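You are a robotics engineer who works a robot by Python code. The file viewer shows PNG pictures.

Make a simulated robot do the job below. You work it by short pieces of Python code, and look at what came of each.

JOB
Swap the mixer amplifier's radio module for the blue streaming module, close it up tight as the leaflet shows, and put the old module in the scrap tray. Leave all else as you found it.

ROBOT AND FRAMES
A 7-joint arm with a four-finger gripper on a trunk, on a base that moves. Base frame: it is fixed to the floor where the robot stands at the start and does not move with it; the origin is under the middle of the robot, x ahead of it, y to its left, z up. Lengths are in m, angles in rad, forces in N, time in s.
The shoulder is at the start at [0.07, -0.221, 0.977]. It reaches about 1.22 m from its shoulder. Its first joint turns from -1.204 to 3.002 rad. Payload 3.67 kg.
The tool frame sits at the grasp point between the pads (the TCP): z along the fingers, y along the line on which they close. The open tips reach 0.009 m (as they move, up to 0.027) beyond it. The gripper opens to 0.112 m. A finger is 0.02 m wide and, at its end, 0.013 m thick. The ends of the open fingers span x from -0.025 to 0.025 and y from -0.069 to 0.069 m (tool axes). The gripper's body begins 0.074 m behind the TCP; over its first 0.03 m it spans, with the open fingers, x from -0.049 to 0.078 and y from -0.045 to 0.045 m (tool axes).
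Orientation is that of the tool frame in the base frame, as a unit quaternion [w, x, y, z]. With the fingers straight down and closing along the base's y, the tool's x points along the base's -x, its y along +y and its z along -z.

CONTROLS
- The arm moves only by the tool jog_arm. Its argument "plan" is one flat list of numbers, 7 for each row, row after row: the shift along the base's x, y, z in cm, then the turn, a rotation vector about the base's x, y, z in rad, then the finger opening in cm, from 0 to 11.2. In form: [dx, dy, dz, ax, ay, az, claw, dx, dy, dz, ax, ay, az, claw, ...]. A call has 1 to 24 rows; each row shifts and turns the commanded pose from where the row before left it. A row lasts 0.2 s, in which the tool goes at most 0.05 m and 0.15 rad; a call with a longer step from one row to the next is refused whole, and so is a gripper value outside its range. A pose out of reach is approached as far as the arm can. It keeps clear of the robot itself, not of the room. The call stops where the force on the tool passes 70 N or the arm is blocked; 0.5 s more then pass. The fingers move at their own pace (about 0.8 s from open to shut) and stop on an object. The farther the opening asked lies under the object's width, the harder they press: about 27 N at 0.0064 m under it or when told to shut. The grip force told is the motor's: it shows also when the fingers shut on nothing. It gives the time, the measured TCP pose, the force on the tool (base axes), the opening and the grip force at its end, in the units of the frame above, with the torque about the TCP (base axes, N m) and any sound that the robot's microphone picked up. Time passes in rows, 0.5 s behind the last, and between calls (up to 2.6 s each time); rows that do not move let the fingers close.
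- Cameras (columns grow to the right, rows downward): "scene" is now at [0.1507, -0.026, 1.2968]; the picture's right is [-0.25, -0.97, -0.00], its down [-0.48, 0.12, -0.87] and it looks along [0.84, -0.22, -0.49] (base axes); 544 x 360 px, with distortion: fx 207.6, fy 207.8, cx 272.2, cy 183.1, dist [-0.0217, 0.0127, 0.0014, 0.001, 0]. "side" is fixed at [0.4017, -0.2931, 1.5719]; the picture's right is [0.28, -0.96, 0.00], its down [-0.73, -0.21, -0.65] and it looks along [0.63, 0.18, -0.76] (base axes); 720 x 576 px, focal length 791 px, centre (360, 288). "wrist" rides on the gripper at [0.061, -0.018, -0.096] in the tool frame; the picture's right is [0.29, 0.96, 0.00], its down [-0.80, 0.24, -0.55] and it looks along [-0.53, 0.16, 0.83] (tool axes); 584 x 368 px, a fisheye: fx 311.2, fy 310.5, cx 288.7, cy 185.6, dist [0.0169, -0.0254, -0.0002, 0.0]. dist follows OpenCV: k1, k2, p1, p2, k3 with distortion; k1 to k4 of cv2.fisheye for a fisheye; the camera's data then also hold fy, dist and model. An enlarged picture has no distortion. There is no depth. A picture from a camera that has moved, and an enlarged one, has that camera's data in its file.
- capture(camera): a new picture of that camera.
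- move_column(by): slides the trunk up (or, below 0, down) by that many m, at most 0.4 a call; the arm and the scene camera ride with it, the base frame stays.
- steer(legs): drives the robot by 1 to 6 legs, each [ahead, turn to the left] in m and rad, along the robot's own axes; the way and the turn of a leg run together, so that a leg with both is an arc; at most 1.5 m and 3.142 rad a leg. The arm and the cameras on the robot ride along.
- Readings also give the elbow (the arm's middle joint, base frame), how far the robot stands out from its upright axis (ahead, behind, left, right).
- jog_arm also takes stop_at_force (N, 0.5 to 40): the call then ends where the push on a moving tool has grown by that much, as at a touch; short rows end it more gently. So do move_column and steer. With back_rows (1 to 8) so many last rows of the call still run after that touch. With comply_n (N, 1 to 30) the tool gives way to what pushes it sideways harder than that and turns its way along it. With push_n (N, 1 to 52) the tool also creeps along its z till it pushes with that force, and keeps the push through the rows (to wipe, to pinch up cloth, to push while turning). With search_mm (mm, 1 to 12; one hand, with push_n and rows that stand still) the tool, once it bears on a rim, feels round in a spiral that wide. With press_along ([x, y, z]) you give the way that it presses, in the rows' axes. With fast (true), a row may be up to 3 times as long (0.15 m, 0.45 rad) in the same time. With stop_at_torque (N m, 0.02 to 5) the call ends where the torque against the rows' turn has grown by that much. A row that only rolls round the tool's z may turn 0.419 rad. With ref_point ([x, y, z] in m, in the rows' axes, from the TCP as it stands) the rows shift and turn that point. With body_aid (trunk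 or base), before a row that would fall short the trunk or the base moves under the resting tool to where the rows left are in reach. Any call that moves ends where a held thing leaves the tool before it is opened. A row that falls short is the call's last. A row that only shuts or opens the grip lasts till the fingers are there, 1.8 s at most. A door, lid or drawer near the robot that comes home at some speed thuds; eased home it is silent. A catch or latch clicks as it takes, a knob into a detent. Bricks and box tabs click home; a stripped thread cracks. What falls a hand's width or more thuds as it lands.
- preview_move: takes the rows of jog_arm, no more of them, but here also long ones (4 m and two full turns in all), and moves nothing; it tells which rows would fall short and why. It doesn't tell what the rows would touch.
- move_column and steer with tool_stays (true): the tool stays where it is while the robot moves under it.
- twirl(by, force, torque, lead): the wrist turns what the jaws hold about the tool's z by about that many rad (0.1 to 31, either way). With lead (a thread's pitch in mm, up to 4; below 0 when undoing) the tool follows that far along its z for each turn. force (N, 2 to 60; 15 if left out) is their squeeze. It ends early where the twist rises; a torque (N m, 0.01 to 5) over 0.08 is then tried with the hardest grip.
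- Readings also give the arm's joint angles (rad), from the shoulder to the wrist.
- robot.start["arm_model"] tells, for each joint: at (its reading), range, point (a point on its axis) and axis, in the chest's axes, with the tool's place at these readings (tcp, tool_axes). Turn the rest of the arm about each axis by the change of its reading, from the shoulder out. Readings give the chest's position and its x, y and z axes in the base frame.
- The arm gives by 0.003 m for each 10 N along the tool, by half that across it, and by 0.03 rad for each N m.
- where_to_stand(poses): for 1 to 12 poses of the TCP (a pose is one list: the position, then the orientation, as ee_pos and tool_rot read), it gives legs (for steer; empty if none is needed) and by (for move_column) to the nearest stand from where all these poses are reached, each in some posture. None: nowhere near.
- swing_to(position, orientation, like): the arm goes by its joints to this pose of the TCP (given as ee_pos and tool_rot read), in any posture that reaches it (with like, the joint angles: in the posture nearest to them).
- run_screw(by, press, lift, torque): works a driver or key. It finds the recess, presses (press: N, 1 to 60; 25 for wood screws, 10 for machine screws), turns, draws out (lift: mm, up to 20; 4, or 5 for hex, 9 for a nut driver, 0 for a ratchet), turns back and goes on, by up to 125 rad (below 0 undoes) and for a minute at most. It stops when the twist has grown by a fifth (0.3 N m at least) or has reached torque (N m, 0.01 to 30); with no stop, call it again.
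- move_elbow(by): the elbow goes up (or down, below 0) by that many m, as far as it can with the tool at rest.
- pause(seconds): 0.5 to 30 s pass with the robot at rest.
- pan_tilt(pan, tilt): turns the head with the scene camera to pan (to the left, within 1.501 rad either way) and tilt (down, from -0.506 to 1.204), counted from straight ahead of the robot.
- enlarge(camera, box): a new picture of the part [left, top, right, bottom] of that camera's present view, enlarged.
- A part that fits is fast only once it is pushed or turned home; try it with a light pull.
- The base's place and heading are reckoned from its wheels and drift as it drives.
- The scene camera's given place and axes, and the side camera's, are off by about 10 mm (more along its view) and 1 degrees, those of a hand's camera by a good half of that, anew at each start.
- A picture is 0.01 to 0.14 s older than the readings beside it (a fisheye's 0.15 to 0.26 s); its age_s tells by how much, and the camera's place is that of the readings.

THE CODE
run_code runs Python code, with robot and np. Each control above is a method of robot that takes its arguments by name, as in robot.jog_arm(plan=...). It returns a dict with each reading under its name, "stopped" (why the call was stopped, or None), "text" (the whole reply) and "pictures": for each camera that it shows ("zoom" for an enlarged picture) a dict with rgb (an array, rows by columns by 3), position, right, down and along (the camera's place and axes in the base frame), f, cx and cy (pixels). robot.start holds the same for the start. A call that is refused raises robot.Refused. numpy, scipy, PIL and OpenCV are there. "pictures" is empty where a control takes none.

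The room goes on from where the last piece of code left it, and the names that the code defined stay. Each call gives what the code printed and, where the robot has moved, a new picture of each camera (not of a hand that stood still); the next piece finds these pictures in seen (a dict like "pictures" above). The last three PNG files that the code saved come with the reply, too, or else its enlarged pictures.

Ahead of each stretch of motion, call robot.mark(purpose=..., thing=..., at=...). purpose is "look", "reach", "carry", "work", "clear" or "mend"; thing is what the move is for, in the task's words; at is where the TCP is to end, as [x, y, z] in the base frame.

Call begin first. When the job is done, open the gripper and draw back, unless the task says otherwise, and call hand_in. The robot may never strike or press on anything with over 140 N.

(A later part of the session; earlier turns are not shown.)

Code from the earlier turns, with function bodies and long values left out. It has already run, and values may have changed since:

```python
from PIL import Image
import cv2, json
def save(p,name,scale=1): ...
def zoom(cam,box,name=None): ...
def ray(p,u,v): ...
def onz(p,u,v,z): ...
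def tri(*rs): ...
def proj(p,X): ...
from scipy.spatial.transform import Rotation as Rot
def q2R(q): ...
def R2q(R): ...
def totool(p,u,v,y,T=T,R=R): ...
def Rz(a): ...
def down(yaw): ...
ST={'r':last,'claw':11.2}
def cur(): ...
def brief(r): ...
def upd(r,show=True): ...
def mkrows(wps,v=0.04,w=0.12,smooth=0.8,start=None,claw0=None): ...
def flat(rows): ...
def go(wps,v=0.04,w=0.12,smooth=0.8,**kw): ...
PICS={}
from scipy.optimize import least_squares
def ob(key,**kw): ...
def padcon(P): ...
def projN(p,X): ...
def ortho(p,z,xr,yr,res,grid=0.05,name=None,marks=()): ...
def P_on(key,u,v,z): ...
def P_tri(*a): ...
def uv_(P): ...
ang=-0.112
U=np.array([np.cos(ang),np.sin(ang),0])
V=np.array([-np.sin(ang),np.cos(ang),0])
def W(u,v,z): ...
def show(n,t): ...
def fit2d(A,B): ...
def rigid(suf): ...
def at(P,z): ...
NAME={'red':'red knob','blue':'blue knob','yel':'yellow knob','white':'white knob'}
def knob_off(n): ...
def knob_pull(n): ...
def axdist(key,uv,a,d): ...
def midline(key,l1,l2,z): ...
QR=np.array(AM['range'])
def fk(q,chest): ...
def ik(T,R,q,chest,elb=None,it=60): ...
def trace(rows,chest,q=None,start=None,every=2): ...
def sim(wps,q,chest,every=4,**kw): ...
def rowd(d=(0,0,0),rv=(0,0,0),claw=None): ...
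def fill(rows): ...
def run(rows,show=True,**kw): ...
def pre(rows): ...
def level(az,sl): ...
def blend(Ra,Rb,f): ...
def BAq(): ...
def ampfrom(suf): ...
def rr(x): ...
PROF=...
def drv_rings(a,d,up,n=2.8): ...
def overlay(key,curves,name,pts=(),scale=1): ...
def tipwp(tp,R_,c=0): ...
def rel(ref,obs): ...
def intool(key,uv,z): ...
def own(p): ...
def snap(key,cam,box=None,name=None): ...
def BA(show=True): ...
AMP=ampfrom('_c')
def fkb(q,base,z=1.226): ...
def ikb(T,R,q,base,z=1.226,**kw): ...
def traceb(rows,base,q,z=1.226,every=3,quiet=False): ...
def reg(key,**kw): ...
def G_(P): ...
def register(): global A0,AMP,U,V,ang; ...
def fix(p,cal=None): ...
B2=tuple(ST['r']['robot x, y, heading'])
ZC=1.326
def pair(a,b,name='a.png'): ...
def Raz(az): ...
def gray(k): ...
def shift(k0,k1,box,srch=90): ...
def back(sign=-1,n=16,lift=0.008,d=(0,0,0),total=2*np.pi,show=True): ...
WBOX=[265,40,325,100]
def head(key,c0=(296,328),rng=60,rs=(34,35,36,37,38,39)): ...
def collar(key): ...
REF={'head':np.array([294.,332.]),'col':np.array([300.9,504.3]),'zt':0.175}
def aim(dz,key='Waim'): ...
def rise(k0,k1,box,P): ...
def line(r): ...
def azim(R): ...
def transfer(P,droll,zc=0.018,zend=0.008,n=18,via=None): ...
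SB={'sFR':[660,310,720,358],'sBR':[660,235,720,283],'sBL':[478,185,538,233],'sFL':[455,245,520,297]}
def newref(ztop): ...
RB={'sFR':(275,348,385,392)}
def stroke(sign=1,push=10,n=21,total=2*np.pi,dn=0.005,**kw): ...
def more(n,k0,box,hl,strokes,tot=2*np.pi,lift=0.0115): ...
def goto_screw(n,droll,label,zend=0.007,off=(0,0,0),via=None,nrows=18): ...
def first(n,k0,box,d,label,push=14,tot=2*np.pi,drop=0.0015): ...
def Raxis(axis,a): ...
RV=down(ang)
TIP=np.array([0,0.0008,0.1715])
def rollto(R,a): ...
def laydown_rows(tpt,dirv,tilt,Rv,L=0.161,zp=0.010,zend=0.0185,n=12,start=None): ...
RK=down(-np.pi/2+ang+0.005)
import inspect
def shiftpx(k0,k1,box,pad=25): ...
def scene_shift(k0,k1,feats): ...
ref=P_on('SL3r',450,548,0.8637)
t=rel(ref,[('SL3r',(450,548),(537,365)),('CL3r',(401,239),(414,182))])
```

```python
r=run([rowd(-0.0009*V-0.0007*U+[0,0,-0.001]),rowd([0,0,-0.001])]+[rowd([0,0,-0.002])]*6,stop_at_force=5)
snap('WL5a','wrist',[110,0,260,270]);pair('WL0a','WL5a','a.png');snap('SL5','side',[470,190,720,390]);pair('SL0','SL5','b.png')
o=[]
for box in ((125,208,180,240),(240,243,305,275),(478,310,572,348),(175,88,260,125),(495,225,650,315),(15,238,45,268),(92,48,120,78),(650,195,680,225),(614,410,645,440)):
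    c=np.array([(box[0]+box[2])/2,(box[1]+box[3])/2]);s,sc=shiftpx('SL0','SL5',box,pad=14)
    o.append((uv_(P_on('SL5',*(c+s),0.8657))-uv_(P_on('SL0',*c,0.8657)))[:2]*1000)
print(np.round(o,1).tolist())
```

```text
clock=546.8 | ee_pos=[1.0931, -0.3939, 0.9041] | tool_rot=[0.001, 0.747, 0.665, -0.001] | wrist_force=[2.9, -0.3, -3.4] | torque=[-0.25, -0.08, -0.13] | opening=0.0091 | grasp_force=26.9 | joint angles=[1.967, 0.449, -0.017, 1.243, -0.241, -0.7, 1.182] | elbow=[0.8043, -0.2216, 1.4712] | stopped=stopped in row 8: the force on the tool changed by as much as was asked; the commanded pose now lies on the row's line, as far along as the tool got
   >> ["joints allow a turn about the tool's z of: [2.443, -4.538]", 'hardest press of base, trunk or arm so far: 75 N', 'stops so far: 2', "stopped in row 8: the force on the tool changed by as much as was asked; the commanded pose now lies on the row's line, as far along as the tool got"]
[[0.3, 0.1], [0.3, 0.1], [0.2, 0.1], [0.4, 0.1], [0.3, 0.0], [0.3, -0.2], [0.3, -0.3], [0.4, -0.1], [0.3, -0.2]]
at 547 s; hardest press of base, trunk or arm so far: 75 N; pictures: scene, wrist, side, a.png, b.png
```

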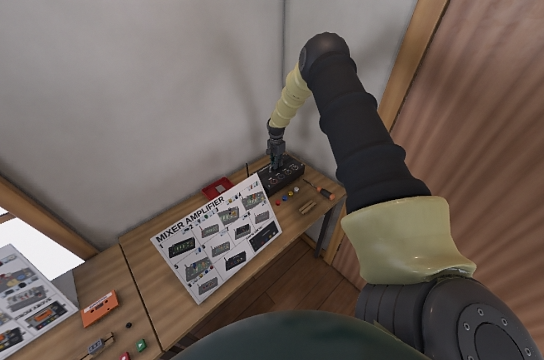

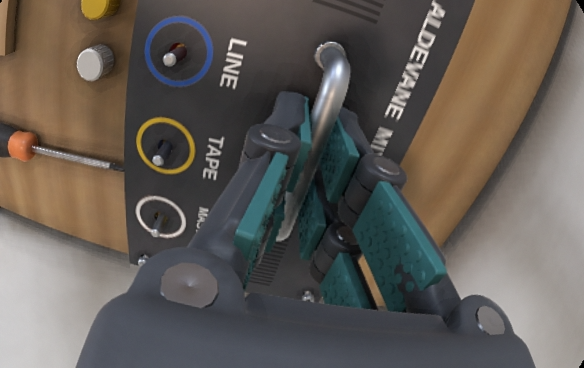

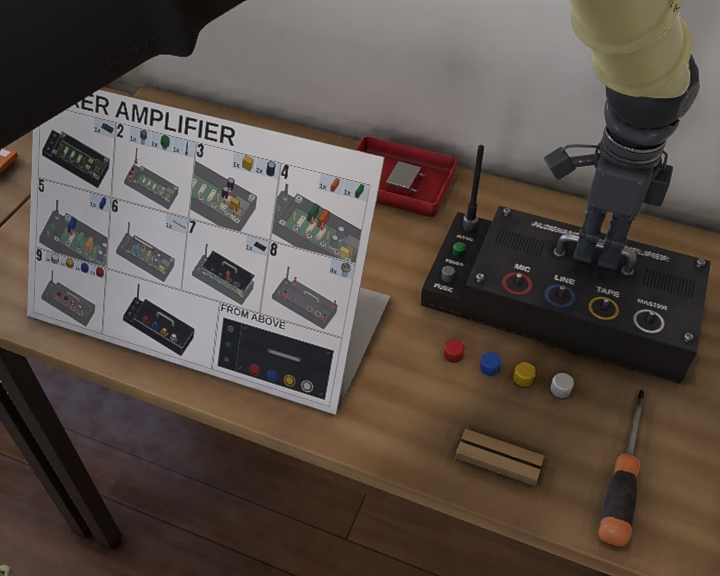

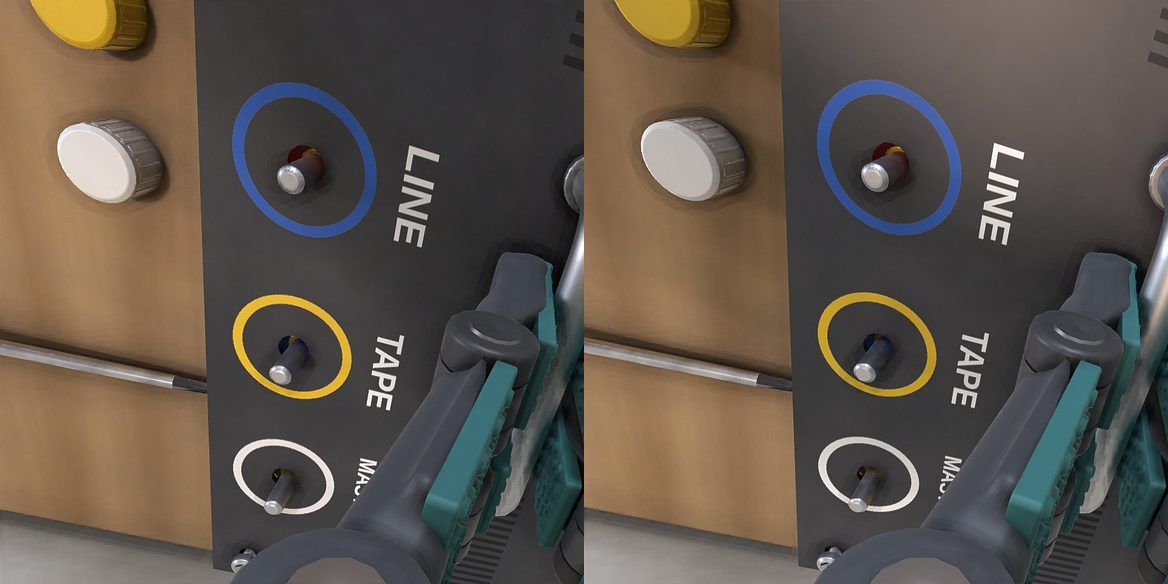

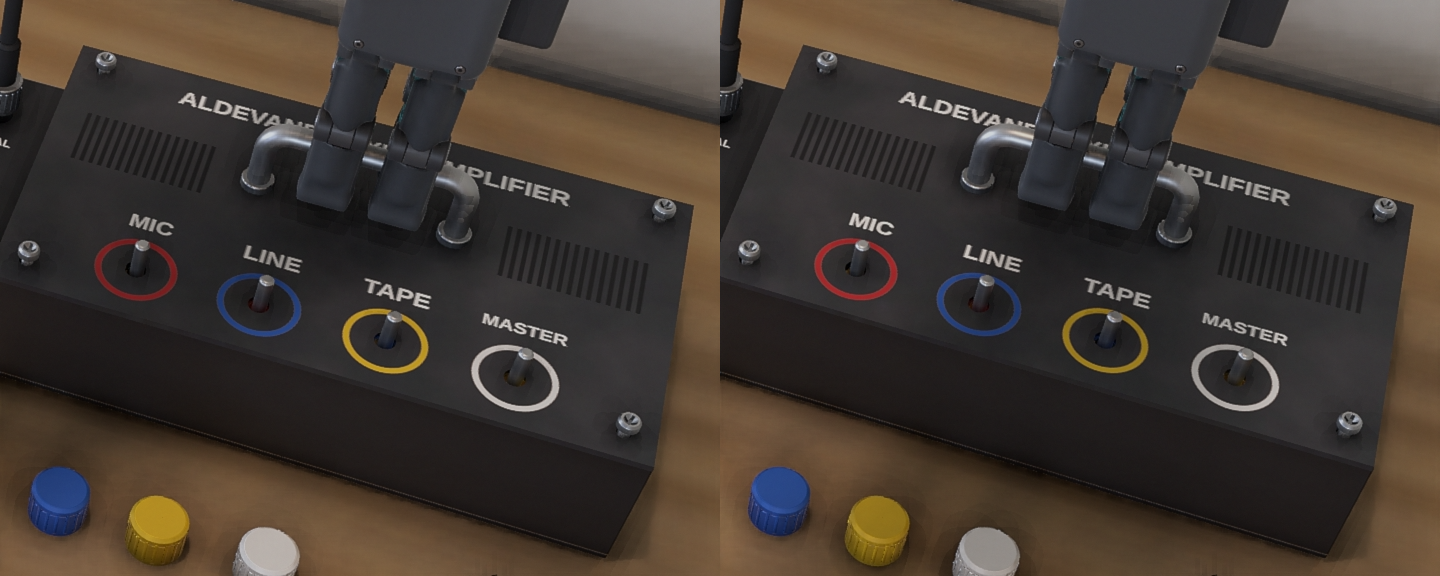

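```python
snap('SD0','side',[540,380,720,560],'a.png');snap('CD0','scene',[305,175,345,210],'b.png')
print(QR);print(robot.start['arm_model'] if False else '')
print(REF,WBOX,SB,RB,TIP,NAME)
print(list(PICS.keys()))
```

```text
[[-1.1519  2.9671]
 [-0.4014  2.5656]
 [-2.5656  2.5656]
 [ 0.0349  2.5133]
 [-2.8623  2.8623]
 [-2.0071  2.0071]
 [-3.002   3.002 ]]

{'head': array([299., 350.]), 'col': array([301.3, 528.7]), 'zt': np.float64(0.16877156587749664)} [265, 40, 325, 100] {'sFR': [660, 310, 720, 358], 'sBR': [660, 235, 720, 283], 'sBL': [478, 185, 538, 233], 'sFL': [455, 245, 520, 297]} {'sFR': (275, 348, 385, 392), 'sBR': (424, 352, 534, 396), 'sBL': (296, 338, 394, 378), 'sFL': (232, 374, 322, 412)} [0.     0.0008 0.1715] {'red': 'red knob', 'blue': 'blue knob', 'yel': 'yellow knob', 'white': 'white knob'}
['ZA', 'ZW', 'ZS', 'ZD', 'W2', 'C2', 'ZG', 'ZG2', 'W2b', 'W2t', 'C2a', 'C2b', 'C2m', 'S2a', 'S2b', 'S2m', 'W3', 'W3a', 'W3b', 'W3m', 'S3g', 'C3g', 'W3p', 'W3q', 'C3t', 'C3f', 'C3w', 'W3w', 'S0', 'W4', 'W4a', 'S4g', 'C4g', 'W4b', 'W4c', 'W4d', 'W5', 'W5a', 'W5b', 'S5', 'C5', 'W6a', 'S6', 'W7a', 'S7', 'Kblue', 'Kyel', 'Kwhite', 'W8', 'W8a', 'C8', 'W9a', 'W10a', 'W11a', 'C11', 'S11', 'W12a', 'C12', 'W12b', 'W12c', 'C12b', 'W13a', 'W13b', 'C13', 'W14', 'W14a', 'C14', 'W14b', 'W12a_', 'W12c_', 'W15a', 'C15', 'W16a', 'C16', 'W17', 'W17a', 'C17', 'W17b', 'S17', 'C17b', 'S17g', 'W18a', 'S18', 'C18', 'W19a', 'S19', 'C19', 'C20', 'W20', 'S20', 'W20t', 'W21a', 'S21', 'W21b', 'S22', 'W22a', 'S23', 'W23a', 'S24', 'W24a', 'S24g', 'S25', 'W25a', 'S26g', 'S27g', 'S27', 'W27a', 'W28a', 'S28', 'W29a', 'S29', 'W30a', 'S30', 'W31a', 'S31', 'Waim', 'Sx', 'Wx', 'SFR0', 'Weng', 'SBR0', 'SBL0', 'SysBR', 'SysFR', 'SysFL', 'SFL1', 'S40', 'W41', 'C41', 'W42', 'C42', 'S42', 'W43', 'C43',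 'W44', 'W44a', 'S44', 'WL0', 'WL0a', 'SL0', 'SL0a', 'SL0b', 'SL1', 'S46', 'C46', 'n_side', 'n_scene', 'n_wrist', 'WLd', 'WLd1', 'S47', 'S48', 'C47', 'WB0', 'WB0a', 'SB0', 'C48', 'C49', 'WB1', 'SB1', 'CB1', 'WB2', 'SB2', 'WB3', 'SB3', 'WB4', 'SB4', 'WS0', 'SS0', 'WR0', 'SR0', 'WR1', 'SR1', 'SR1a', 'WR1a', 'CR1', 'WR1z', 'SR1z', 'WR2', 'SR2', 'ST0', 'Sall', 'ST1', 'ST2', 'SK0', 'WS1', 'ST3', 'L5', 'WS2', 'WS3', 'SS3', 'WS4', 'SS4', 'WS5', 'SS5', 'WS6', 'SS6', 'SS7', 'SS8', 'WB5', 'SB5', 'WB6', 'WB7', 'SB7', 'WB7f', 'WB7z', 'WB8z', 'SB8', 'WB9z', 'SB9', 'WL1', 'SB10', 'WL1a', 'WL2', 'WL2a', 'WL3', 'WL3a', 'SL3', 'CL3', 'SL3l', 'SL3r', 'CL3l', 'CL3r', 'WL4a', 'SL4', 'WL5a', 'SL5', 'SD0', 'CD0']
at 547 s; hardest press of base, trunk or arm so far: 75 N; pictures: a.png, b.png
```

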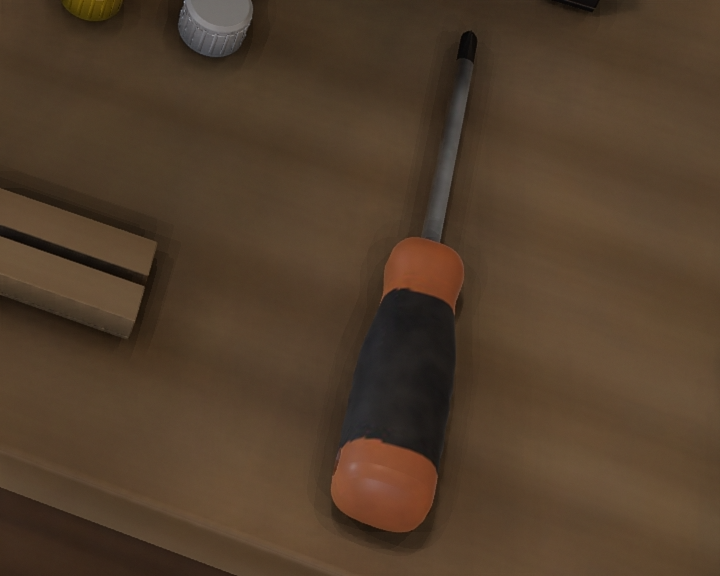

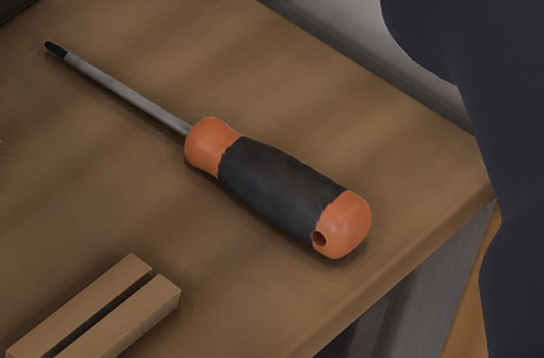

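```python
print(PROF)
def sheet(keys,name,h=360):
    ims=[cv2.resize(PICS[k]['rgb'],(int(PICS[k]['rgb'].shape[1]*h/PICS[k]['rgb'].shape[0]),h),interpolation=cv2.INTER_AREA).copy() for k in keys]
    for im,k in zip(ims,keys): cv2.putText(im,k,(5,20),0,0.7,(255,255,0),2)
    Image.fromarray(np.hstack(ims)).save(name)
sheet(['W8a','W9a','W10a','W11a'],'a.png');sheet(['S11','W12a','W13a','W14a'],'b.png');sheet(['W15a','W16a','W17a','W18a'],'c.png')
for k in ['W8a','W9a','W10a','W11a','W12a','W13a','W14a','W15a','W16a','W17a','W18a','W19a','W20','W21a','W22a']:
    p=PICS[k];print(k,np.round(p.get('T',0),4),np.round(p['R'][:,2],3) if 'R' in p else '',np.round(p['R'][:,0],3) if 'R' in p else '')
```

```text
[[0.     0.008 ]
 [0.002  0.0125]
 [0.006  0.0155]
 [0.015  0.0166]
 [0.03   0.0168]
 [0.048  0.016 ]
 [0.064  0.0143]
 [0.078  0.012 ]
 [0.088  0.0128]
 [0.095  0.0122]
 [0.1    0.008 ]
 [0.1001 0.003 ]
 [0.196  0.003 ]
 [0.204  0.0005]]
W8a [1.1403 0.1348 0.8999] [ 0.  0. -1.] [-0.77   0.639 -0.   ]
W9a [1.1392 0.1331 0.8463] [ 0. -0. -1.] [-0.769  0.639 -0.   ]
W10a [1.1396 0.1315 0.8306] [ 0.    -0.001 -1.   ] [-0.764  0.645 -0.001]
W11a [ 1.0161 -0.2679  0.9233] [ 0.004  0.    -1.   ] [-0.985  0.171 -0.004]
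W12a [ 1.0194 -0.2738  0.9532] [ 0.     0.002 -1.   ] [-0.983  0.182 -0.   ]
W13a [ 0.9112 -0.2739  0.9542] [-0.001  0.    -1.   ] [-0.984  0.179  0.001]
W14a [ 0.9491 -0.2594  0.9036] [ 0.971 -0.173 -0.164] [0.176 0.984 0.002]
W15a [ 0.9967 -0.2683  0.8859] [ 0.982 -0.182 -0.059] [ 0.182  0.983 -0.003]
W16a [ 0.9988 -0.2701  0.8845] [ 0.981 -0.182 -0.064] [ 0.182  0.983 -0.001]
W17a [ 1.0456 -0.2552  1.0867] [ 0.006 -0.    -1.   ] [0.117 0.993 0.   ]
W18a [ 1.0462 -0.2547  1.0694] [ 0.006  0.    -1.   ] [0.116 0.993 0.001]
W19a [ 1.0454 -0.2462  1.0617] [-0.021 -0.044 -0.999] [ 0.973 -0.231 -0.01 ]
W20 [ 0.9937 -0.0669  1.3206] [-0.005 -0.001 -1.   ] [-0.882 -0.471  0.005]
W21a [ 1.0242 -0.2677  1.0823] [-0.002  0.004 -1.   ] [0.112 0.994 0.004]
W22a [ 1.0278 -0.2648  1.0708] [ 0.     0.004 -1.   ] [0.112 0.994 0.004]
at 547 s; hardest press of base, trunk or arm so far: 75 N; pictures: a.png, b.png, c.png
```

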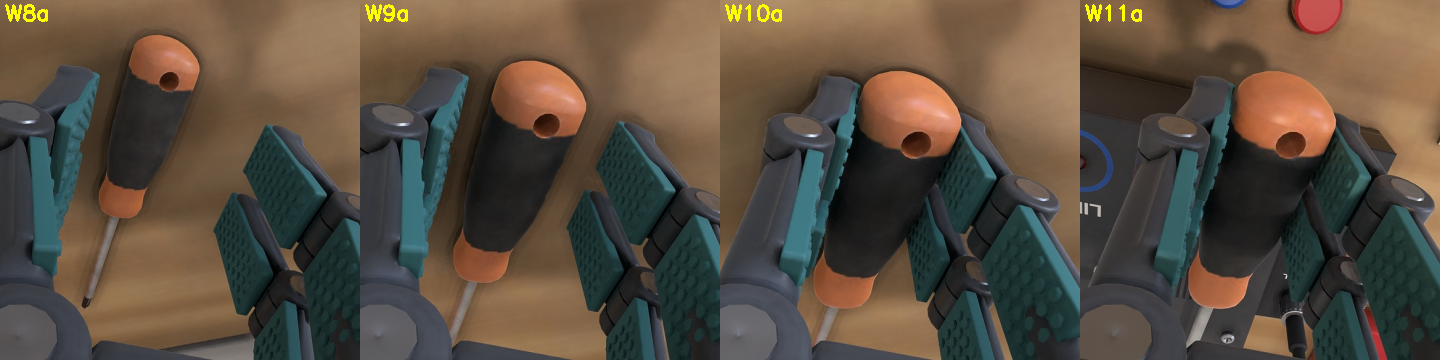

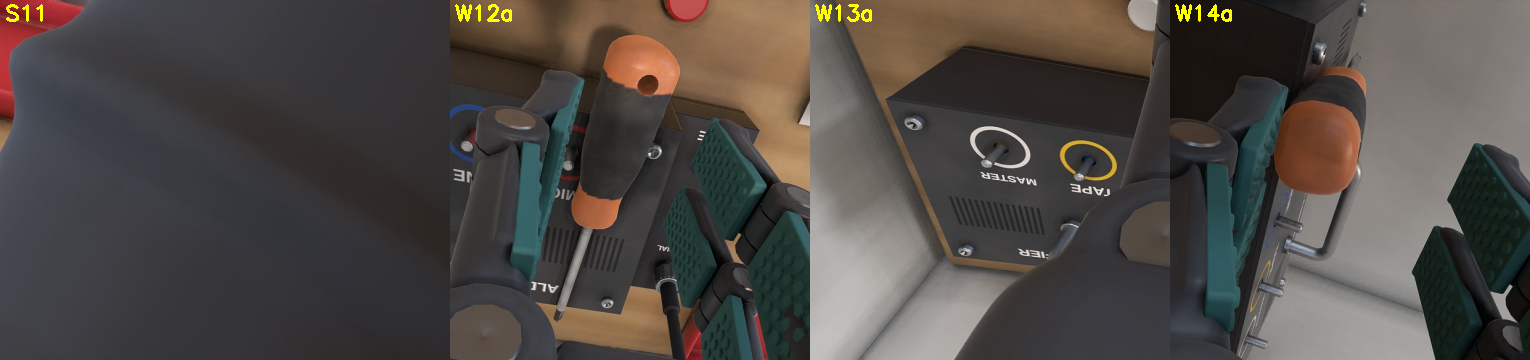

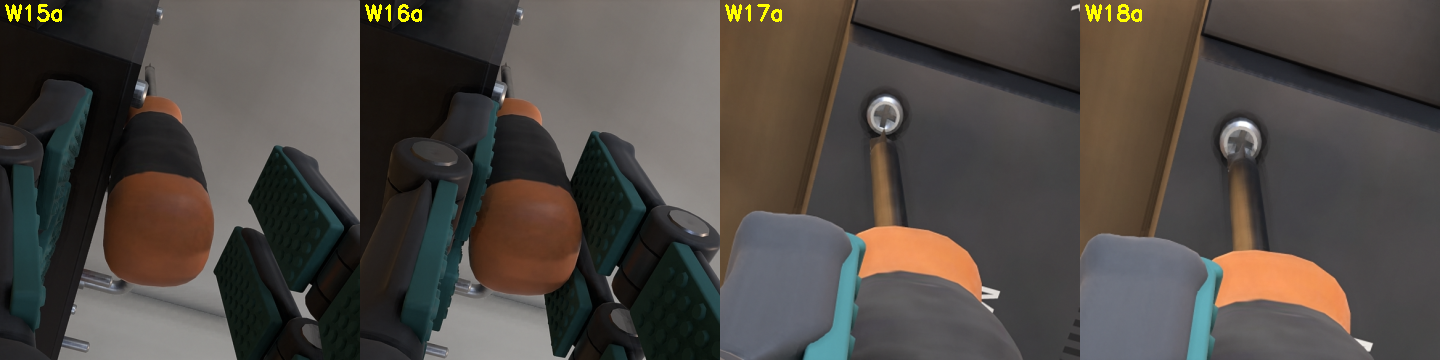

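```python
for n,a,b in (('tip',(468,32),(45,44)),('collar',(433,241),(189,130))):
    show(n,P_tri(('SD0',*a),('CD0',*b)))
print(uv_(P_on('SD0',468,32,0.8125)),uv_(P_on('SD0',384,490,0.8165)),uv_(P_on('SD0',433,241,0.816)))
def simpath(wps,start,q,v=0.04,w=0.135,every=3,quiet=True):
    rows=mkrows(wps,v=v,w=w,start=start,claw0=3);q2,mv=traceb(fill(rows),B2,q,ZC,every=every,quiet=quiet);print('  n',len(rows),'q',np.round(q2,2),'min elb v',round(mv,3));return q2,(np.array(wps[-1][0]),wps[-1][1])
def regrip_sim(v0,dyaw,quiet=True):
    q=np.array(ST['r']['joint angles']);s=cur()
    G=W(-0.207,-0.161,0.831)
    q,s=simpath([(s[0]+[0,0,0.06],RK,3),(at(G,0.95),RV,3),(G,RV,3)],s,q)
    az=ang+dyaw;Rr=down(az);dv=np.array([np.cos(az),np.sin(az),0]);E=W(-0.011,v0,0.899)
    q,s=simpath([(at(G,0.92),RV,3),(at(E,0.95)-dv*0.03,Rr,3),(E-dv*0.007,Rr,3)],s,q)
    Lv=level(az,0.06)
    q,s=simpath([(at(E,0.96)-dv*0.02,Rr,3),(at(E,0.97)-dv*0.11,blend(Rr,Lv,0.5),3),(at(E,0.90)-dv*0.10,Lv,3),(at(E,0.885)-dv*0.0285,Lv,3)],s,q,quiet=quiet)
    q,s=simpath([(at(E,0.96)-dv*0.04,Lv,3),(W(-0.04,0.02,1.09),blend(Lv,RK,0.6),3),(at(AMP['sFL'],1.09),RK,3)],s,q,quiet=quiet)
regrip_sim(-0.0175,0.14,False);print();regrip_sim(0.031,-0.07)
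```

```text
tip [ 0.9642 -0.4747  0.8031] [-0.0349 -0.1639  0.8031] [0.001 0.001]
collar [ 0.867  -0.465   0.8098] [-0.1325 -0.1659  0.8098] [0.0001 0.0001]
[-0.0435 -0.1624  0.8125] [-0.2323 -0.1661  0.8165] [-0.1367 -0.165   0.816 ]
  n 18 q [ 2.21  0.97 -0.12  1.68 -1.01 -0.48 -0.1 ] min elb v -0.107
  n 11 q [ 2.1   0.69  0.16  1.6  -0.89 -0.62 -0.04] min elb v -0.105
1 [ 2.14  0.7   0.14  1.63 -0.89 -0.64 -0.04] elb uvz [-0.33 -0.02  1.51] wr [-0.02 -0.02  1.14] [] 0.0
4 [ 2.31  0.87  0.11  1.73 -0.84 -0.6  -0.03] elb uvz [-0.42 -0.07  1.53] wr [-0.08 -0.06  1.18] [] 0.0
7 [ 2.45  1.15  0.07  1.82 -0.78 -0.48 -0.02] elb uvz [-0.54 -0.14  1.47] wr [-0.17 -0.1   1.16] [] 0.0
10 [ 2.86  1.44 -0.26  1.89 -0.71 -0.38 -0.04] elb uvz [-0.66 -0.16  1.37] wr [-0.25 -0.12  1.12] [] 0.0
13 [ 3.42  1.54 -0.91  1.89  0.4  -0.25 -1.  ] elb uvz [-0.68 -0.16  1.32] wr [-0.3  -0.12  1.04] [1] 0.0
16 [ 3.43  1.62 -1.04  1.87  1.34 -0.51 -1.76] elb uvz [-0.68 -0.16  1.28] wr [-0.32 -0.09  0.96] [1] 0.0
19 [ 3.45  1.78 -1.02  1.78  1.51 -0.59 -1.86] elb uvz [-0.65 -0.15  1.2 ] wr [-0.28 -0.06  0.91] [1] 0.0
20 [ 3.47  1.82 -1.02  1.75  1.5  -0.56 -1.86] elb uvz [-0.64 -0.14  1.18] wr [-0.26 -0.05  0.9 ] [1] 0.0
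  n 20 q [ 3.47  1.82 -1.02  1.75  1.5  -0.56 -1.86] min elb v -0.163
1 [ 3.47  1.79 -1.01  1.78  1.54 -0.55 -1.88] elb uvz [-0.64 -0.15  1.2 ] wr [-0.26 -0.05  0.92] [1] 0.0
4 [ 3.54  1.63 -0.96  1.97  2.08 -0.33 -2.28] elb uvz [-0.67 -0.16  1.28] wr [-0.26 -0.04  1.04] [1] 0.0
7 [ 3.88  1.61 -1.05  2.07  3.98 -0.45 -3.99] elb uvz [-0.66 -0.16  1.3 ] wr [-0.22 -0.02  1.17] [1, 5, 7] 0.0
10 [ 4.06  1.74 -0.96  2.02  4.4  -1.06 -4.26] elb uvz [-0.6  -0.16  1.27] wr [-0.15  0.01  1.28] [1, 5, 7] 0.0
13 [ 4.21  1.97 -0.98  1.85  4.5  -1.57 -4.28] elb uvz [-0.49 -0.14  1.23] wr [-0.05  0.04  1.31] [1, 5, 7] 0.0
15 [ 4.28  2.07 -1.01  1.73  4.54 -1.77 -4.27] elb uvz [-0.44 -0.12  1.23] wr [0.   0.05 1.32] [1, 5, 7] 0.0
  n 15 q [ 4.28  2.07 -1.01  1.73  4.54 -1.77 -4.27] min elb v -0.164

  n 18 q [ 2.21  0.97 -0.12  1.68 -1.01 -0.48 -0.1 ] min elb v -0.107
  n 12 q [ 2.12  0.59  0.12  1.67 -0.84 -0.55  0.23] min elb v -0.105
  n 20 q [ 2.94  2.24 -0.21  1.9  -1.03  0.32  0.29] min elb v -0.164
  n 15 q [ 4.1   2.15 -0.76  1.73  1.29  1.89 -1.16] min elb v -0.161
at 547 s; hardest press of base, trunk or arm so far: 75 N; pictures: none, as the robot has not moved
```

```python
print(ST['r']['text'])
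snap('CF','scene',None);snap('CFa','scene',[290,200,400,310],'a.png')
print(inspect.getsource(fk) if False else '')
pts=fkb(np.array(ST['r']['joint angles']),B2,ZC)[2];print([np.round(uv_(p),3) for p in pts])
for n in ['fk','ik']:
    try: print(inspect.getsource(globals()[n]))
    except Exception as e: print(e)
```

```text
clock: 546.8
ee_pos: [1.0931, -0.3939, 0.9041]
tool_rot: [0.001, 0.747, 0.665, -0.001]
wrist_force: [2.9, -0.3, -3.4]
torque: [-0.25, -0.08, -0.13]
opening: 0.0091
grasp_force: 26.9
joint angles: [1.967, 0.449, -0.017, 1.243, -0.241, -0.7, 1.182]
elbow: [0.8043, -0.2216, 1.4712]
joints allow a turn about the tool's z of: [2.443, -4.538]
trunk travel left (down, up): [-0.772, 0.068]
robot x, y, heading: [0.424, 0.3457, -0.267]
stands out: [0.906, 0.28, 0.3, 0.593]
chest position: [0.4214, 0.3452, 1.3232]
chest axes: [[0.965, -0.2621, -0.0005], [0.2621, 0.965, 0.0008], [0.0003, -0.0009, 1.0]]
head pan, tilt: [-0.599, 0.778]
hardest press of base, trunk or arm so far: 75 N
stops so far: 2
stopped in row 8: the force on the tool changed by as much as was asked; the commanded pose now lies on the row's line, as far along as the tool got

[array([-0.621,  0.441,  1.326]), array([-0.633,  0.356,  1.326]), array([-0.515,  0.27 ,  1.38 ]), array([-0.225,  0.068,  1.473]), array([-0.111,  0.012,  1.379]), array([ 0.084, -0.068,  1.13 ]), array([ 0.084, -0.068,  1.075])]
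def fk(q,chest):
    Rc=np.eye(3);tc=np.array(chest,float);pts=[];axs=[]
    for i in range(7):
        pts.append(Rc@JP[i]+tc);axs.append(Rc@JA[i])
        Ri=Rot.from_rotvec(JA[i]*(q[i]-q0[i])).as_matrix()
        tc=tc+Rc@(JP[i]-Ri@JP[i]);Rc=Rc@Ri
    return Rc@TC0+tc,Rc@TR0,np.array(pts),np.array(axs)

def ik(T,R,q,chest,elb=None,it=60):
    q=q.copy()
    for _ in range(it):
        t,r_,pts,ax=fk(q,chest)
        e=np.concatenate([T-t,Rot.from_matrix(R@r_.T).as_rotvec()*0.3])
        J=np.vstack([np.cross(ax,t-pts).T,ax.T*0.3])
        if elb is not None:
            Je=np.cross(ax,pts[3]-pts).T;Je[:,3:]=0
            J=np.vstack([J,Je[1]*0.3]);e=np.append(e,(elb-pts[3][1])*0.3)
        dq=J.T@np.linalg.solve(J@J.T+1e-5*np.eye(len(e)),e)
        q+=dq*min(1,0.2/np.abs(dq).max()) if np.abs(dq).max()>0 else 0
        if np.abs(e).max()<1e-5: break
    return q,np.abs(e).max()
at 547 s; hardest press of base, trunk or arm so far: 75 N; pictures: a.png
```

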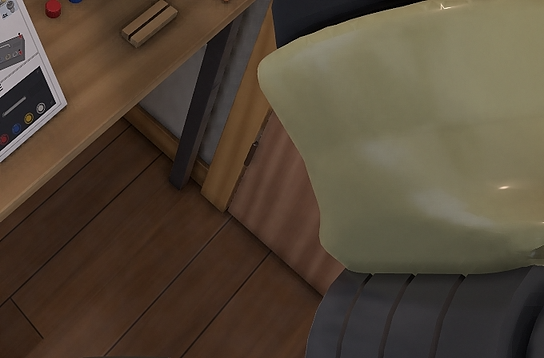

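```python
for uv in [(126,119),(201,194),(224,212),(228,212),(322,295)]: print(uv,uv_(P_on('CFa',*uv,0.0)))
def swivel_list(T,R,q0_,z=ZC,base=B2,n=400,seed=0):
    rng=np.random.default_rng(seed);out=[]
    for i in range(n):
        q,e=ikb(T,R,rng.uniform(QR[:,0],QR[:,1]),base,z)
        q=(q+np.pi)%(2*np.pi)-np.pi
        if e<1e-4 and np.all(q>QR[:,0]) and np.all(q<QR[:,1]): out.append((q,uv_(fkb(q,base,z)[2][3])))
    out.sort(key=lambda o:-o[1][2]);return out
for v0,dy in ((-0.0175,0.14),(0.031,-0.07)):
    az=ang+dy;dv=np.array([np.cos(az),np.sin(az),0]);E=W(-0.011,v0,0.885)
    o=swivel_list(E-dv*0.0285,level(az,0.06),None,n=150)
    print(v0,len(o))
    for q,e in o[::max(1,len(o)//14)]: print(np.round(q,2),np.round(e,2))
```

```text
(126, 119) [ 0.0086 -0.2868  0.    ]
(201, 194) [-0.2574 -0.2699  0.    ]
(224, 212) [-0.3228 -0.2752  0.    ]
(228, 212) [-0.3293 -0.2824  0.    ]
(322, 295) [-0.5824 -0.284   0.    ]
-0.0175 95
[ 1.79  0.68 -0.13  1.74 -0.98  1.5   1.56] [-0.29 -0.03  1.38]
[ 1.74  0.47 -0.29  1.74 -0.8   1.68  1.71] [-0.22  0.05  1.37]
[ 1.68  0.32 -0.42  1.74 -0.64  1.79  1.84] [-0.18  0.11  1.34]
[ 1.72  1.11  0.34  1.74 -1.29  1.08  1.36] [-0.46 -0.14  1.33]
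[ 1.56  0.13 -0.6   1.74  2.75 -1.91 -1.08] [-0.14  0.2   1.29]
[ 1.36  1.3   0.88  1.74  1.7  -0.84 -1.84] [-0.55 -0.15  1.27]
[ 1.22  1.32  1.06  1.74  1.67 -0.79 -1.85] [-0.56 -0.16  1.25]
[ 0.97  1.35  1.36  1.74  1.63 -0.73 -1.86] [-0.59 -0.15  1.23]
[ 0.85  1.35  1.49  1.74  1.61 -0.7  -1.86] [-0.6  -0.15  1.23]
[ 0.67  1.35  1.71  1.74 -1.57  0.66  1.28] [-0.61 -0.15  1.21]
[ 0.46  1.34  1.96  1.74  1.53 -0.6  -1.86] [-0.63 -0.15  1.19]
[ 1.12 -0.24 -1.18  1.74  0.34  1.93  2.72] [-0.17  0.38  1.09]
[ 0.97 -0.29 -1.35  1.74  0.51  1.86  2.87] [-0.2   0.41  1.03]
[ 2.92  2.23 -0.08  1.74  0.17 -0.15 -0.88] [-0.73 -0.04  1.01]
[ 0.69 -0.3  -1.69  1.74 -2.35 -1.69 -0.03] [-0.29  0.43  0.94]
[ 0.37 -0.2  -2.07  1.74  1.05  1.41 -2.96] [-0.42  0.4   0.85]
0.031 79
[ 1.77  0.58 -0.07  1.89 -0.65  1.6   1.45] [-0.25  0.01  1.38]
[ 1.73  0.34 -0.25  1.89  2.69 -1.74 -1.47] [-0.18  0.11  1.37]
[ 1.71  0.28 -0.29  1.89 -0.4   1.77  1.73] [-0.16  0.13  1.36]
[ 1.7   0.23 -0.32  1.89 -0.36  1.79  1.78] [-0.15  0.15  1.36]
[ 1.62  0.05 -0.47  1.89 -0.17  1.85  1.99] [-0.13  0.24  1.32]
[ 1.52  1.16  0.64  1.89 -0.99  1.12  1.  ] [-0.48 -0.14  1.28]
[ 1.37  1.22  0.84  1.89  2.11 -1.05 -2.19] [-0.51 -0.15  1.26]
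[ 1.18  1.26  1.08  1.89  2.09 -0.98 -2.24] [-0.54 -0.15  1.24]
[ 0.96  1.29  1.34  1.89  2.07 -0.91 -2.29] [-0.56 -0.15  1.22]
[ 0.79  1.29  1.54  1.89  2.05 -0.87 -2.32] [-0.58 -0.15  1.2 ]
[ 0.64  1.29  1.72  1.89 -1.1   0.83  0.8 ] [-0.59 -0.14  1.19]
[ 1.29 -0.34 -0.94  1.89 -2.8  -1.8  -0.59] [-0.14  0.43  1.17]
[ 0.19  1.23  2.28  1.89  2.01 -0.68 -2.45] [-0.64 -0.13  1.13]
[ 0.06  1.18  2.45  1.89  2.01 -0.62 -2.5 ] [-0.66 -0.12  1.11]
[ 2.9   2.47 -0.    1.89  2.75 -0.14  2.61] [-0.74  0.05  0.92]
[ 0.33 -0.39 -2.09  1.89  0.96  1.18 -2.97] [-0.43  0.5   0.87]
at 547 s; hardest press of base, trunk or arm so far: 75 N; pictures: none, as the robot has not moved
```

```python
def near_ik(T,R,qh,w=1.0):
    f=lambda q:np.concatenate([(fkb(q,B2,ZC)[0]-T)*300,Rot.from_matrix(fkb(q,B2,ZC)[1]@R.T).as_rotvec()*100,(q-qh)*w])
    s=least_squares(f,np.clip(qh,QR[:,0]+.01,QR[:,1]-.01),bounds=(QR[:,0],QR[:,1]));return ikb(T,R,s.x,B2,ZC)[0]
def jpath(qa,qb,n,bump=(0,0,0),ease=True):
    f=np.linspace(0,1,n+1)
    out=[]
    for x in f:
        T_,R_,_=fkb(qa+(qb-qa)*x,B2,ZC);out.append((T_+np.array(bump)*np.sin(np.pi*x),R_))
    return out
for v0,dy in ((-0.0175,0.14),(0.031,-0.07)):
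    az=ang+dy;dv=np.array([np.cos(az),np.sin(az),0]);E=W(-0.011,v0,0.885)
    qa=near_ik(at(E,0.95)-dv*0.01,down(az),np.array([2.1,0.69,0.16,1.6,-0.89,-0.62,-0.04]))
    qb=near_ik(at(E,0.905)-dv*0.09,level(az,0.12),np.array([1.8,0.5,-0.2,1.8,-0.8,1.6,1.5]))
    print(np.round(qa,2),np.round(qb,2))
    ps=jpath(qa,qb,8)
    for T_,R_ in ps: print(np.round(uv_(T_),3),np.round(R_[:,2]@np.array([U,V,[0,0,1]]).T,2))
    rows=mkrows([(T_,R_,5) for T_,R_ in ps[1:]],v=0.045,w=0.14,smooth=0.3,start=ps[0],claw0=5);print(traceb(fill(rows),B2,qa,ZC,every=3))
```

```text
[ 2.2   0.7   0.13  1.65 -0.89 -0.67 -0.04] [ 1.84  0.58 -0.33  1.87 -0.93  1.64  1.62]
[-0.021 -0.019  0.95 ] [ 0. -0. -1.]
[-0.009 -0.021  0.907] [ 0.18  0.01 -0.98]
[-0.003 -0.024  0.876] [ 0.35  0.02 -0.94]
[-0.002 -0.025  0.856] [ 0.51  0.04 -0.86]
[-0.007 -0.026  0.847] [ 0.66  0.05 -0.75]
[-0.02  -0.027  0.848] [ 0.78  0.07 -0.62]
[-0.039 -0.028  0.859] [ 0.88  0.1  -0.47]
[-0.066 -0.029  0.878] [ 0.95  0.12 -0.3 ]
[-0.1   -0.03   0.905] [ 0.98  0.14 -0.12]
1 [ 2.19  0.7   0.12  1.65 -0.89 -0.61  0.01] elb uvz [-0.34 -0.02  1.53] wr [-0.03 -0.02  1.16] [] 0.0
4 [ 2.12  0.68  0.03  1.69 -0.89 -0.17  0.31] elb uvz [-0.32 -0.02  1.51] wr [-0.07 -0.03  1.09] [] 0.0
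7 [ 2.06  0.72  0.    1.74 -0.79  0.21  0.45] elb uvz [-0.32 -0.04  1.48] wr [-0.13 -0.04  1.04] [] 0.0
10 [ 1.98  0.96  0.15  1.78 -0.83  0.43  0.53] elb uvz [-0.4  -0.1   1.42] wr [-0.18 -0.04  0.99] [] 0.0
13 [ 1.85  1.22  0.37  1.82 -1.1   0.56  0.8 ] elb uvz [-0.51 -0.15  1.35] wr [-0.25 -0.05  0.96] [] 0.0
16 [ 1.75  1.37  0.46  1.86 -1.41  0.78  1.22] elb uvz [-0.58 -0.16  1.32] wr [-0.31 -0.06  0.93] [] 0.0
17 [ 1.74  1.39  0.47  1.87 -1.44  0.82  1.29] elb uvz [-0.59 -0.16  1.31] wr [-0.32 -0.06  0.93] [] 0.0
(array([ 1.7426,  1.3863,  0.4652,  1.8658, -1.441 ,  0.8221,  1.2861]), np.float64(-0.16321501808073535))
[ 2.21  0.59  0.09  1.72 -0.82 -0.59  0.21] [ 1.84  0.57 -0.18  2.04 -0.67  1.66  1.45]
[-0.021  0.032  0.95 ] [-0. -0. -1.]
[-0.011  0.044  0.91 ] [ 0.18  0.05 -0.98]
[-0.005  0.054  0.88 ] [ 0.35  0.09 -0.93]
[-0.004  0.061  0.862] [ 0.51  0.11 -0.85]
[-0.009  0.063  0.853] [ 0.66  0.11 -0.74]
[-0.02   0.061  0.854] [ 0.79  0.08 -0.61]
[-0.039  0.055  0.864] [ 0.89  0.04 -0.46]
[-0.066  0.047  0.881] [ 0.96 -0.01 -0.29]
[-0.101  0.037  0.905] [ 0.99 -0.07 -0.12]
1 [ 2.2   0.6   0.09  1.73 -0.82 -0.52  0.25] elb uvz [-0.31  0.02  1.55] wr [-0.03  0.03  1.16] [] 0.0
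4 [ 2.13  0.59  0.03  1.79 -0.78 -0.07  0.5 ] elb uvz [-0.29  0.01  1.52] wr [-0.08  0.03  1.09] [] 0.0
7 [ 2.05  0.65  0.03  1.86 -0.67  0.33  0.6 ] elb uvz [-0.3  -0.01  1.49] wr [-0.13  0.04  1.04] [] 0.0
10 [ 1.97  0.84  0.13  1.92 -0.66  0.64  0.66] elb uvz [-0.36 -0.07  1.43] wr [-0.2   0.04  0.99] [] 0.0
13 [ 1.86  1.06  0.27  1.98 -0.81  0.91  0.8 ] elb uvz [-0.44 -0.13  1.37] wr [-0.26  0.05  0.95] [] 0.0
16 [ 1.75  1.21  0.36  2.04 -0.98  1.15  0.98] elb uvz [-0.5  -0.15  1.33] wr [-0.32  0.05  0.93] [] 0.0
(array([ 1.7502,  1.2056,  0.3568,  2.0364, -0.9788,  1.1465,  0.9796]), np.float64(-0.14888209901421362))
at 547 s; hardest press of base, trunk or arm so far: 75 N; pictures: none, as the robot has not moved
```

```python
T,R=cur()
robot.mark(purpose='clear',thing='lid',at=list(T+[0,0,0.04]))
r=run([rowd([0,0,0.0005],claw=2.6),rowd([0,0,0.006])],show=False);print(line(r))
T,R=cur();G=W(-0.212,-0.166,0.8355);Rg=down(ang+0.011)
rows=mkrows([(T+[0,0,0.05],RK,3.0),(W(0.02,-0.09,0.975),blend(RK,Rg,0.25),5.0),(W(-0.19,-0.16,0.94),blend(RK,Rg,0.95),5.0),(at(G,0.90),Rg,5.0),(at(G,0.868),Rg,5.0)],v=0.04,w=0.135)
q=np.array(ST['r']['joint angles']);print(len(rows),traceb(fill(rows),B2,q,ZC,every=4))
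robot.mark(purpose='reach',thing='screwdriver',at=list(G))
r=run(rows)
snap('WD0','wrist',[170,20,420,270],'a.png');snap('SL6','side',[470,190,720,390],'b.png')
```

```text
t=548.0 z=0.9117 F=[-0.3, 0.2, 0.2] M=[0.01, 0.0, -0.01] op=0.0257 j7=1.182 elbv=0.07 []
1 [ 2.01  0.45 -0.03  1.27 -0.24 -0.71  1.18] elb uvz [-0.23  0.07  1.49] wr [ 0.08 -0.07  1.15] [] 0.0
5 [ 2.17  0.56 -0.05  1.44 -0.42 -0.69  0.84] elb uvz [-0.29  0.03  1.54] wr [ 0.02 -0.09  1.2 ] [] 0.0
9 [ 2.29  0.73 -0.1   1.61 -0.67 -0.63  0.42] elb uvz [-0.37 -0.03  1.55] wr [-0.08 -0.12  1.18] [] 0.0
13 [ 2.43  0.9  -0.2   1.73 -0.92 -0.6  -0.02] elb uvz [-0.46 -0.08  1.54] wr [-0.18 -0.16  1.16] [] 0.0
16 [ 2.32  0.97 -0.18  1.71 -1.   -0.52 -0.13] elb uvz [-0.46 -0.11  1.5 ] wr [-0.21 -0.17  1.09] [] 0.0
16 (array([ 2.3208,  0.9661, -0.1829,  1.7121, -1.0041, -0.5181, -0.1274]), np.float64(-0.10506763848458618))
clock=551.6 | ee_pos=[0.7896, -0.4588, 0.867] | tool_rot=[0.0, 0.055, 0.998, 0.0] | wrist_force=[0.0, 0.5, -0.2] | torque=[-0.03, 0.01, 0.01] | opening=0.05 | grasp_force=0.0 | joint angles=[2.321, 0.965, -0.182, 1.71, -1.0, -0.522, -0.129] | elbow=[0.5458, -0.3654, 1.4961] | stopped=None
   >> ["joints allow a turn about the tool's z of: [4.712, -2.967]", 'hardest press of base, trunk or arm so far: 75 N', 'stops so far: 2']
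at 552 s; hardest press of base, trunk or arm so far: 75 N; pictures: scene, wrist, side, a.png, b.png
```

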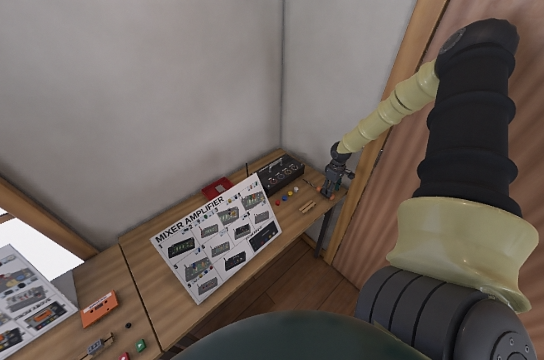

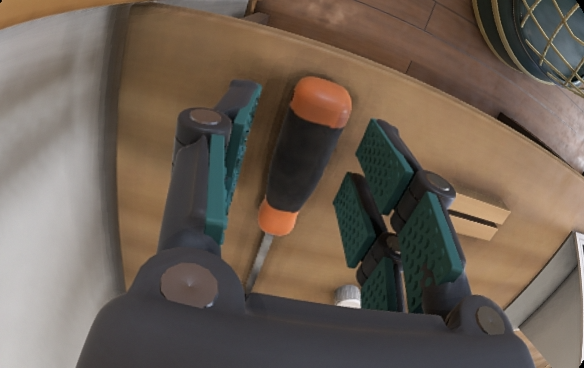

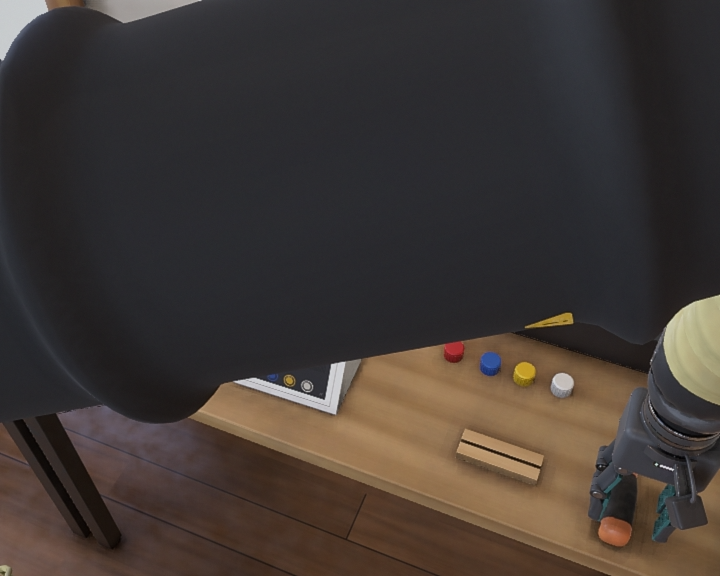

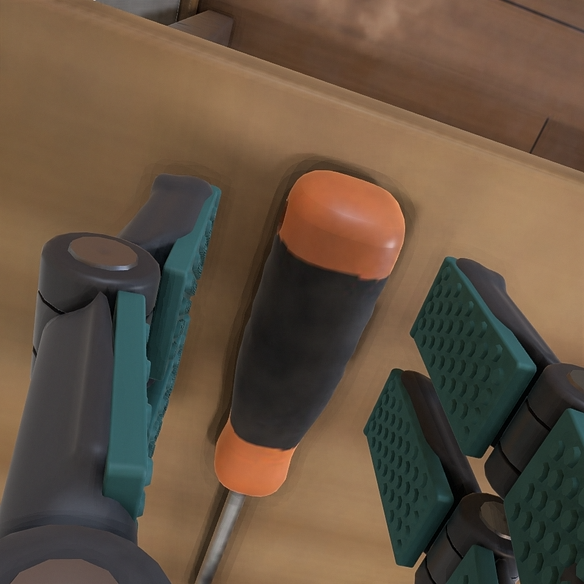

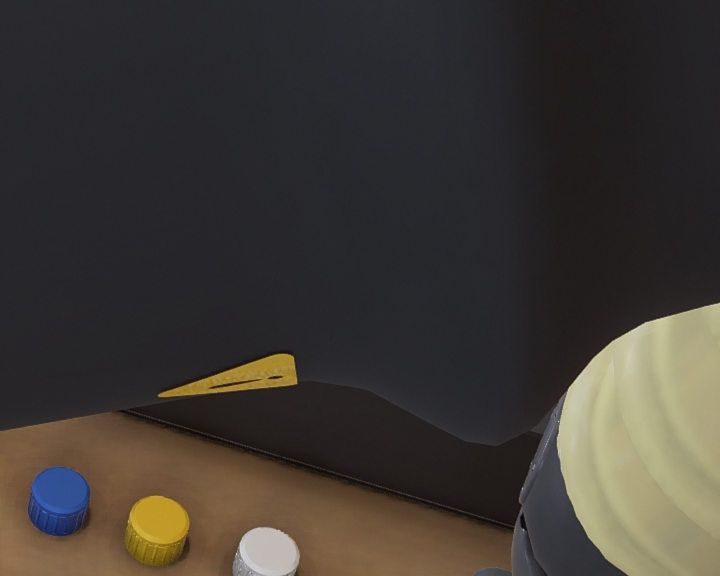

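```python
T,R=cur()
def rings2(a,d,up,kz=1.0,ky=0.87,n=2.8):
    e1=up-(up@d)*d;e1/=np.linalg.norm(e1);e2=np.cross(d,e1);t=np.linspace(0,2*np.pi,48)
    c,s=np.cos(t),np.sin(t);rad=(np.abs(c)**n+np.abs(s)**n)**(-1/n)
    return [a+d*ss+(r_*(rad*c*kz)[:,None]*e1+r_*(rad*s*ky)[:,None]*e2 if r_>0.004 else r_*c[:,None]*e1+r_*s[:,None]*e2) for ss,r_ in PROF]
a=W(-0.2385,-0.1663,0.8185);b=W(-0.035,-0.1639,0.8035);d=(b-a)/np.linalg.norm(b-a)
overlay('WD0',rings2(a,d,np.array([0,0,1.])),'a.png');overlay('SD0',rings2(a,d,np.array([0,0,1.])),'b.png')
print(intool('WD0',(341,238),0.867-0.8175)*1000,intool('WD0',(252,468),0.867-0.812)*1000,intool('WD0',(205,583),0.867-0.809)*1000)
```

```text
[14.2087  6.9943 49.5   ] [-70.7143   6.6498  55.    ] [-135.9513    5.1836   58.    ]
at 552 s; hardest press of base, trunk or arm so far: 75 N; pictures: a.png, b.png
```

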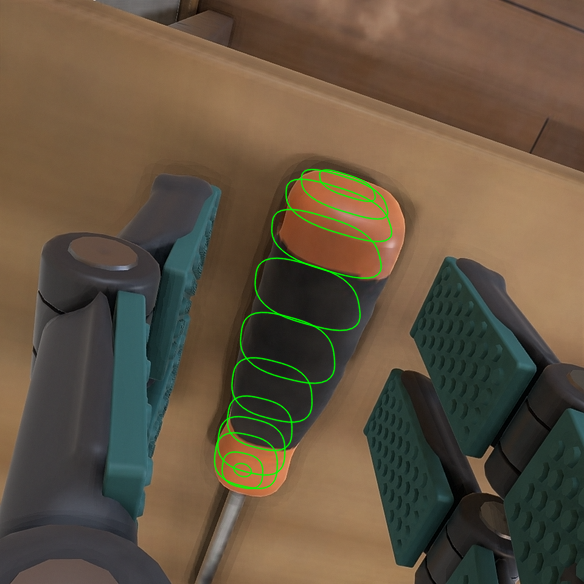

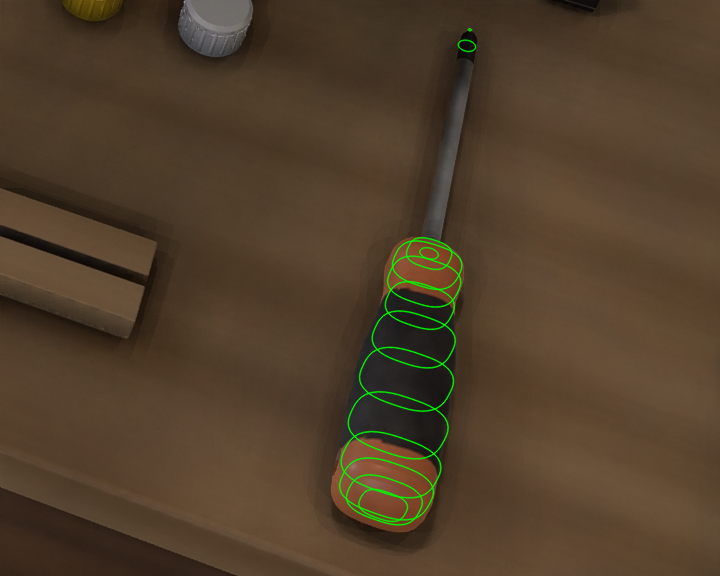

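```python
T,R=cur();d=R@np.array([0.001,0.0063,0]);d[2]=0
r=run([rowd(d*0.8+[0,0,-0.009],(0,0,-0.012)),rowd(d*0.2+[0,0,-0.015]),rowd([0,0,-0.008],claw=4.4),rowd(claw=0),rowd(),rowd()])
snap('WD1','wrist',[170,20,420,270],'a.png')
```

```text
clock=553.6 | ee_pos=[0.7898, -0.4512, 0.8355] | tool_rot=[-0.001, 0.063, 0.998, 0.0] | wrist_force=[0.8, -2.1, 0.2] | torque=[-0.04, -0.01, -0.01] | opening=0.0296 | grasp_force=26.6 | joint angles=[2.232, 0.955, -0.145, 1.691, -0.995, -0.475, -0.103] | elbow=[0.5681, -0.3646, 1.4769] | stopped=None
   >> ['mean force: [-0.13, -1.41, 1.72]', "joints allow a turn about the tool's z of: [4.712, -2.967]", 'hardest press of base, trunk or arm so far: 75 N', 'stops so far: 2']
at 554 s; hardest press of base, trunk or arm so far: 75 N; pictures: scene, wrist, side, a.png
```

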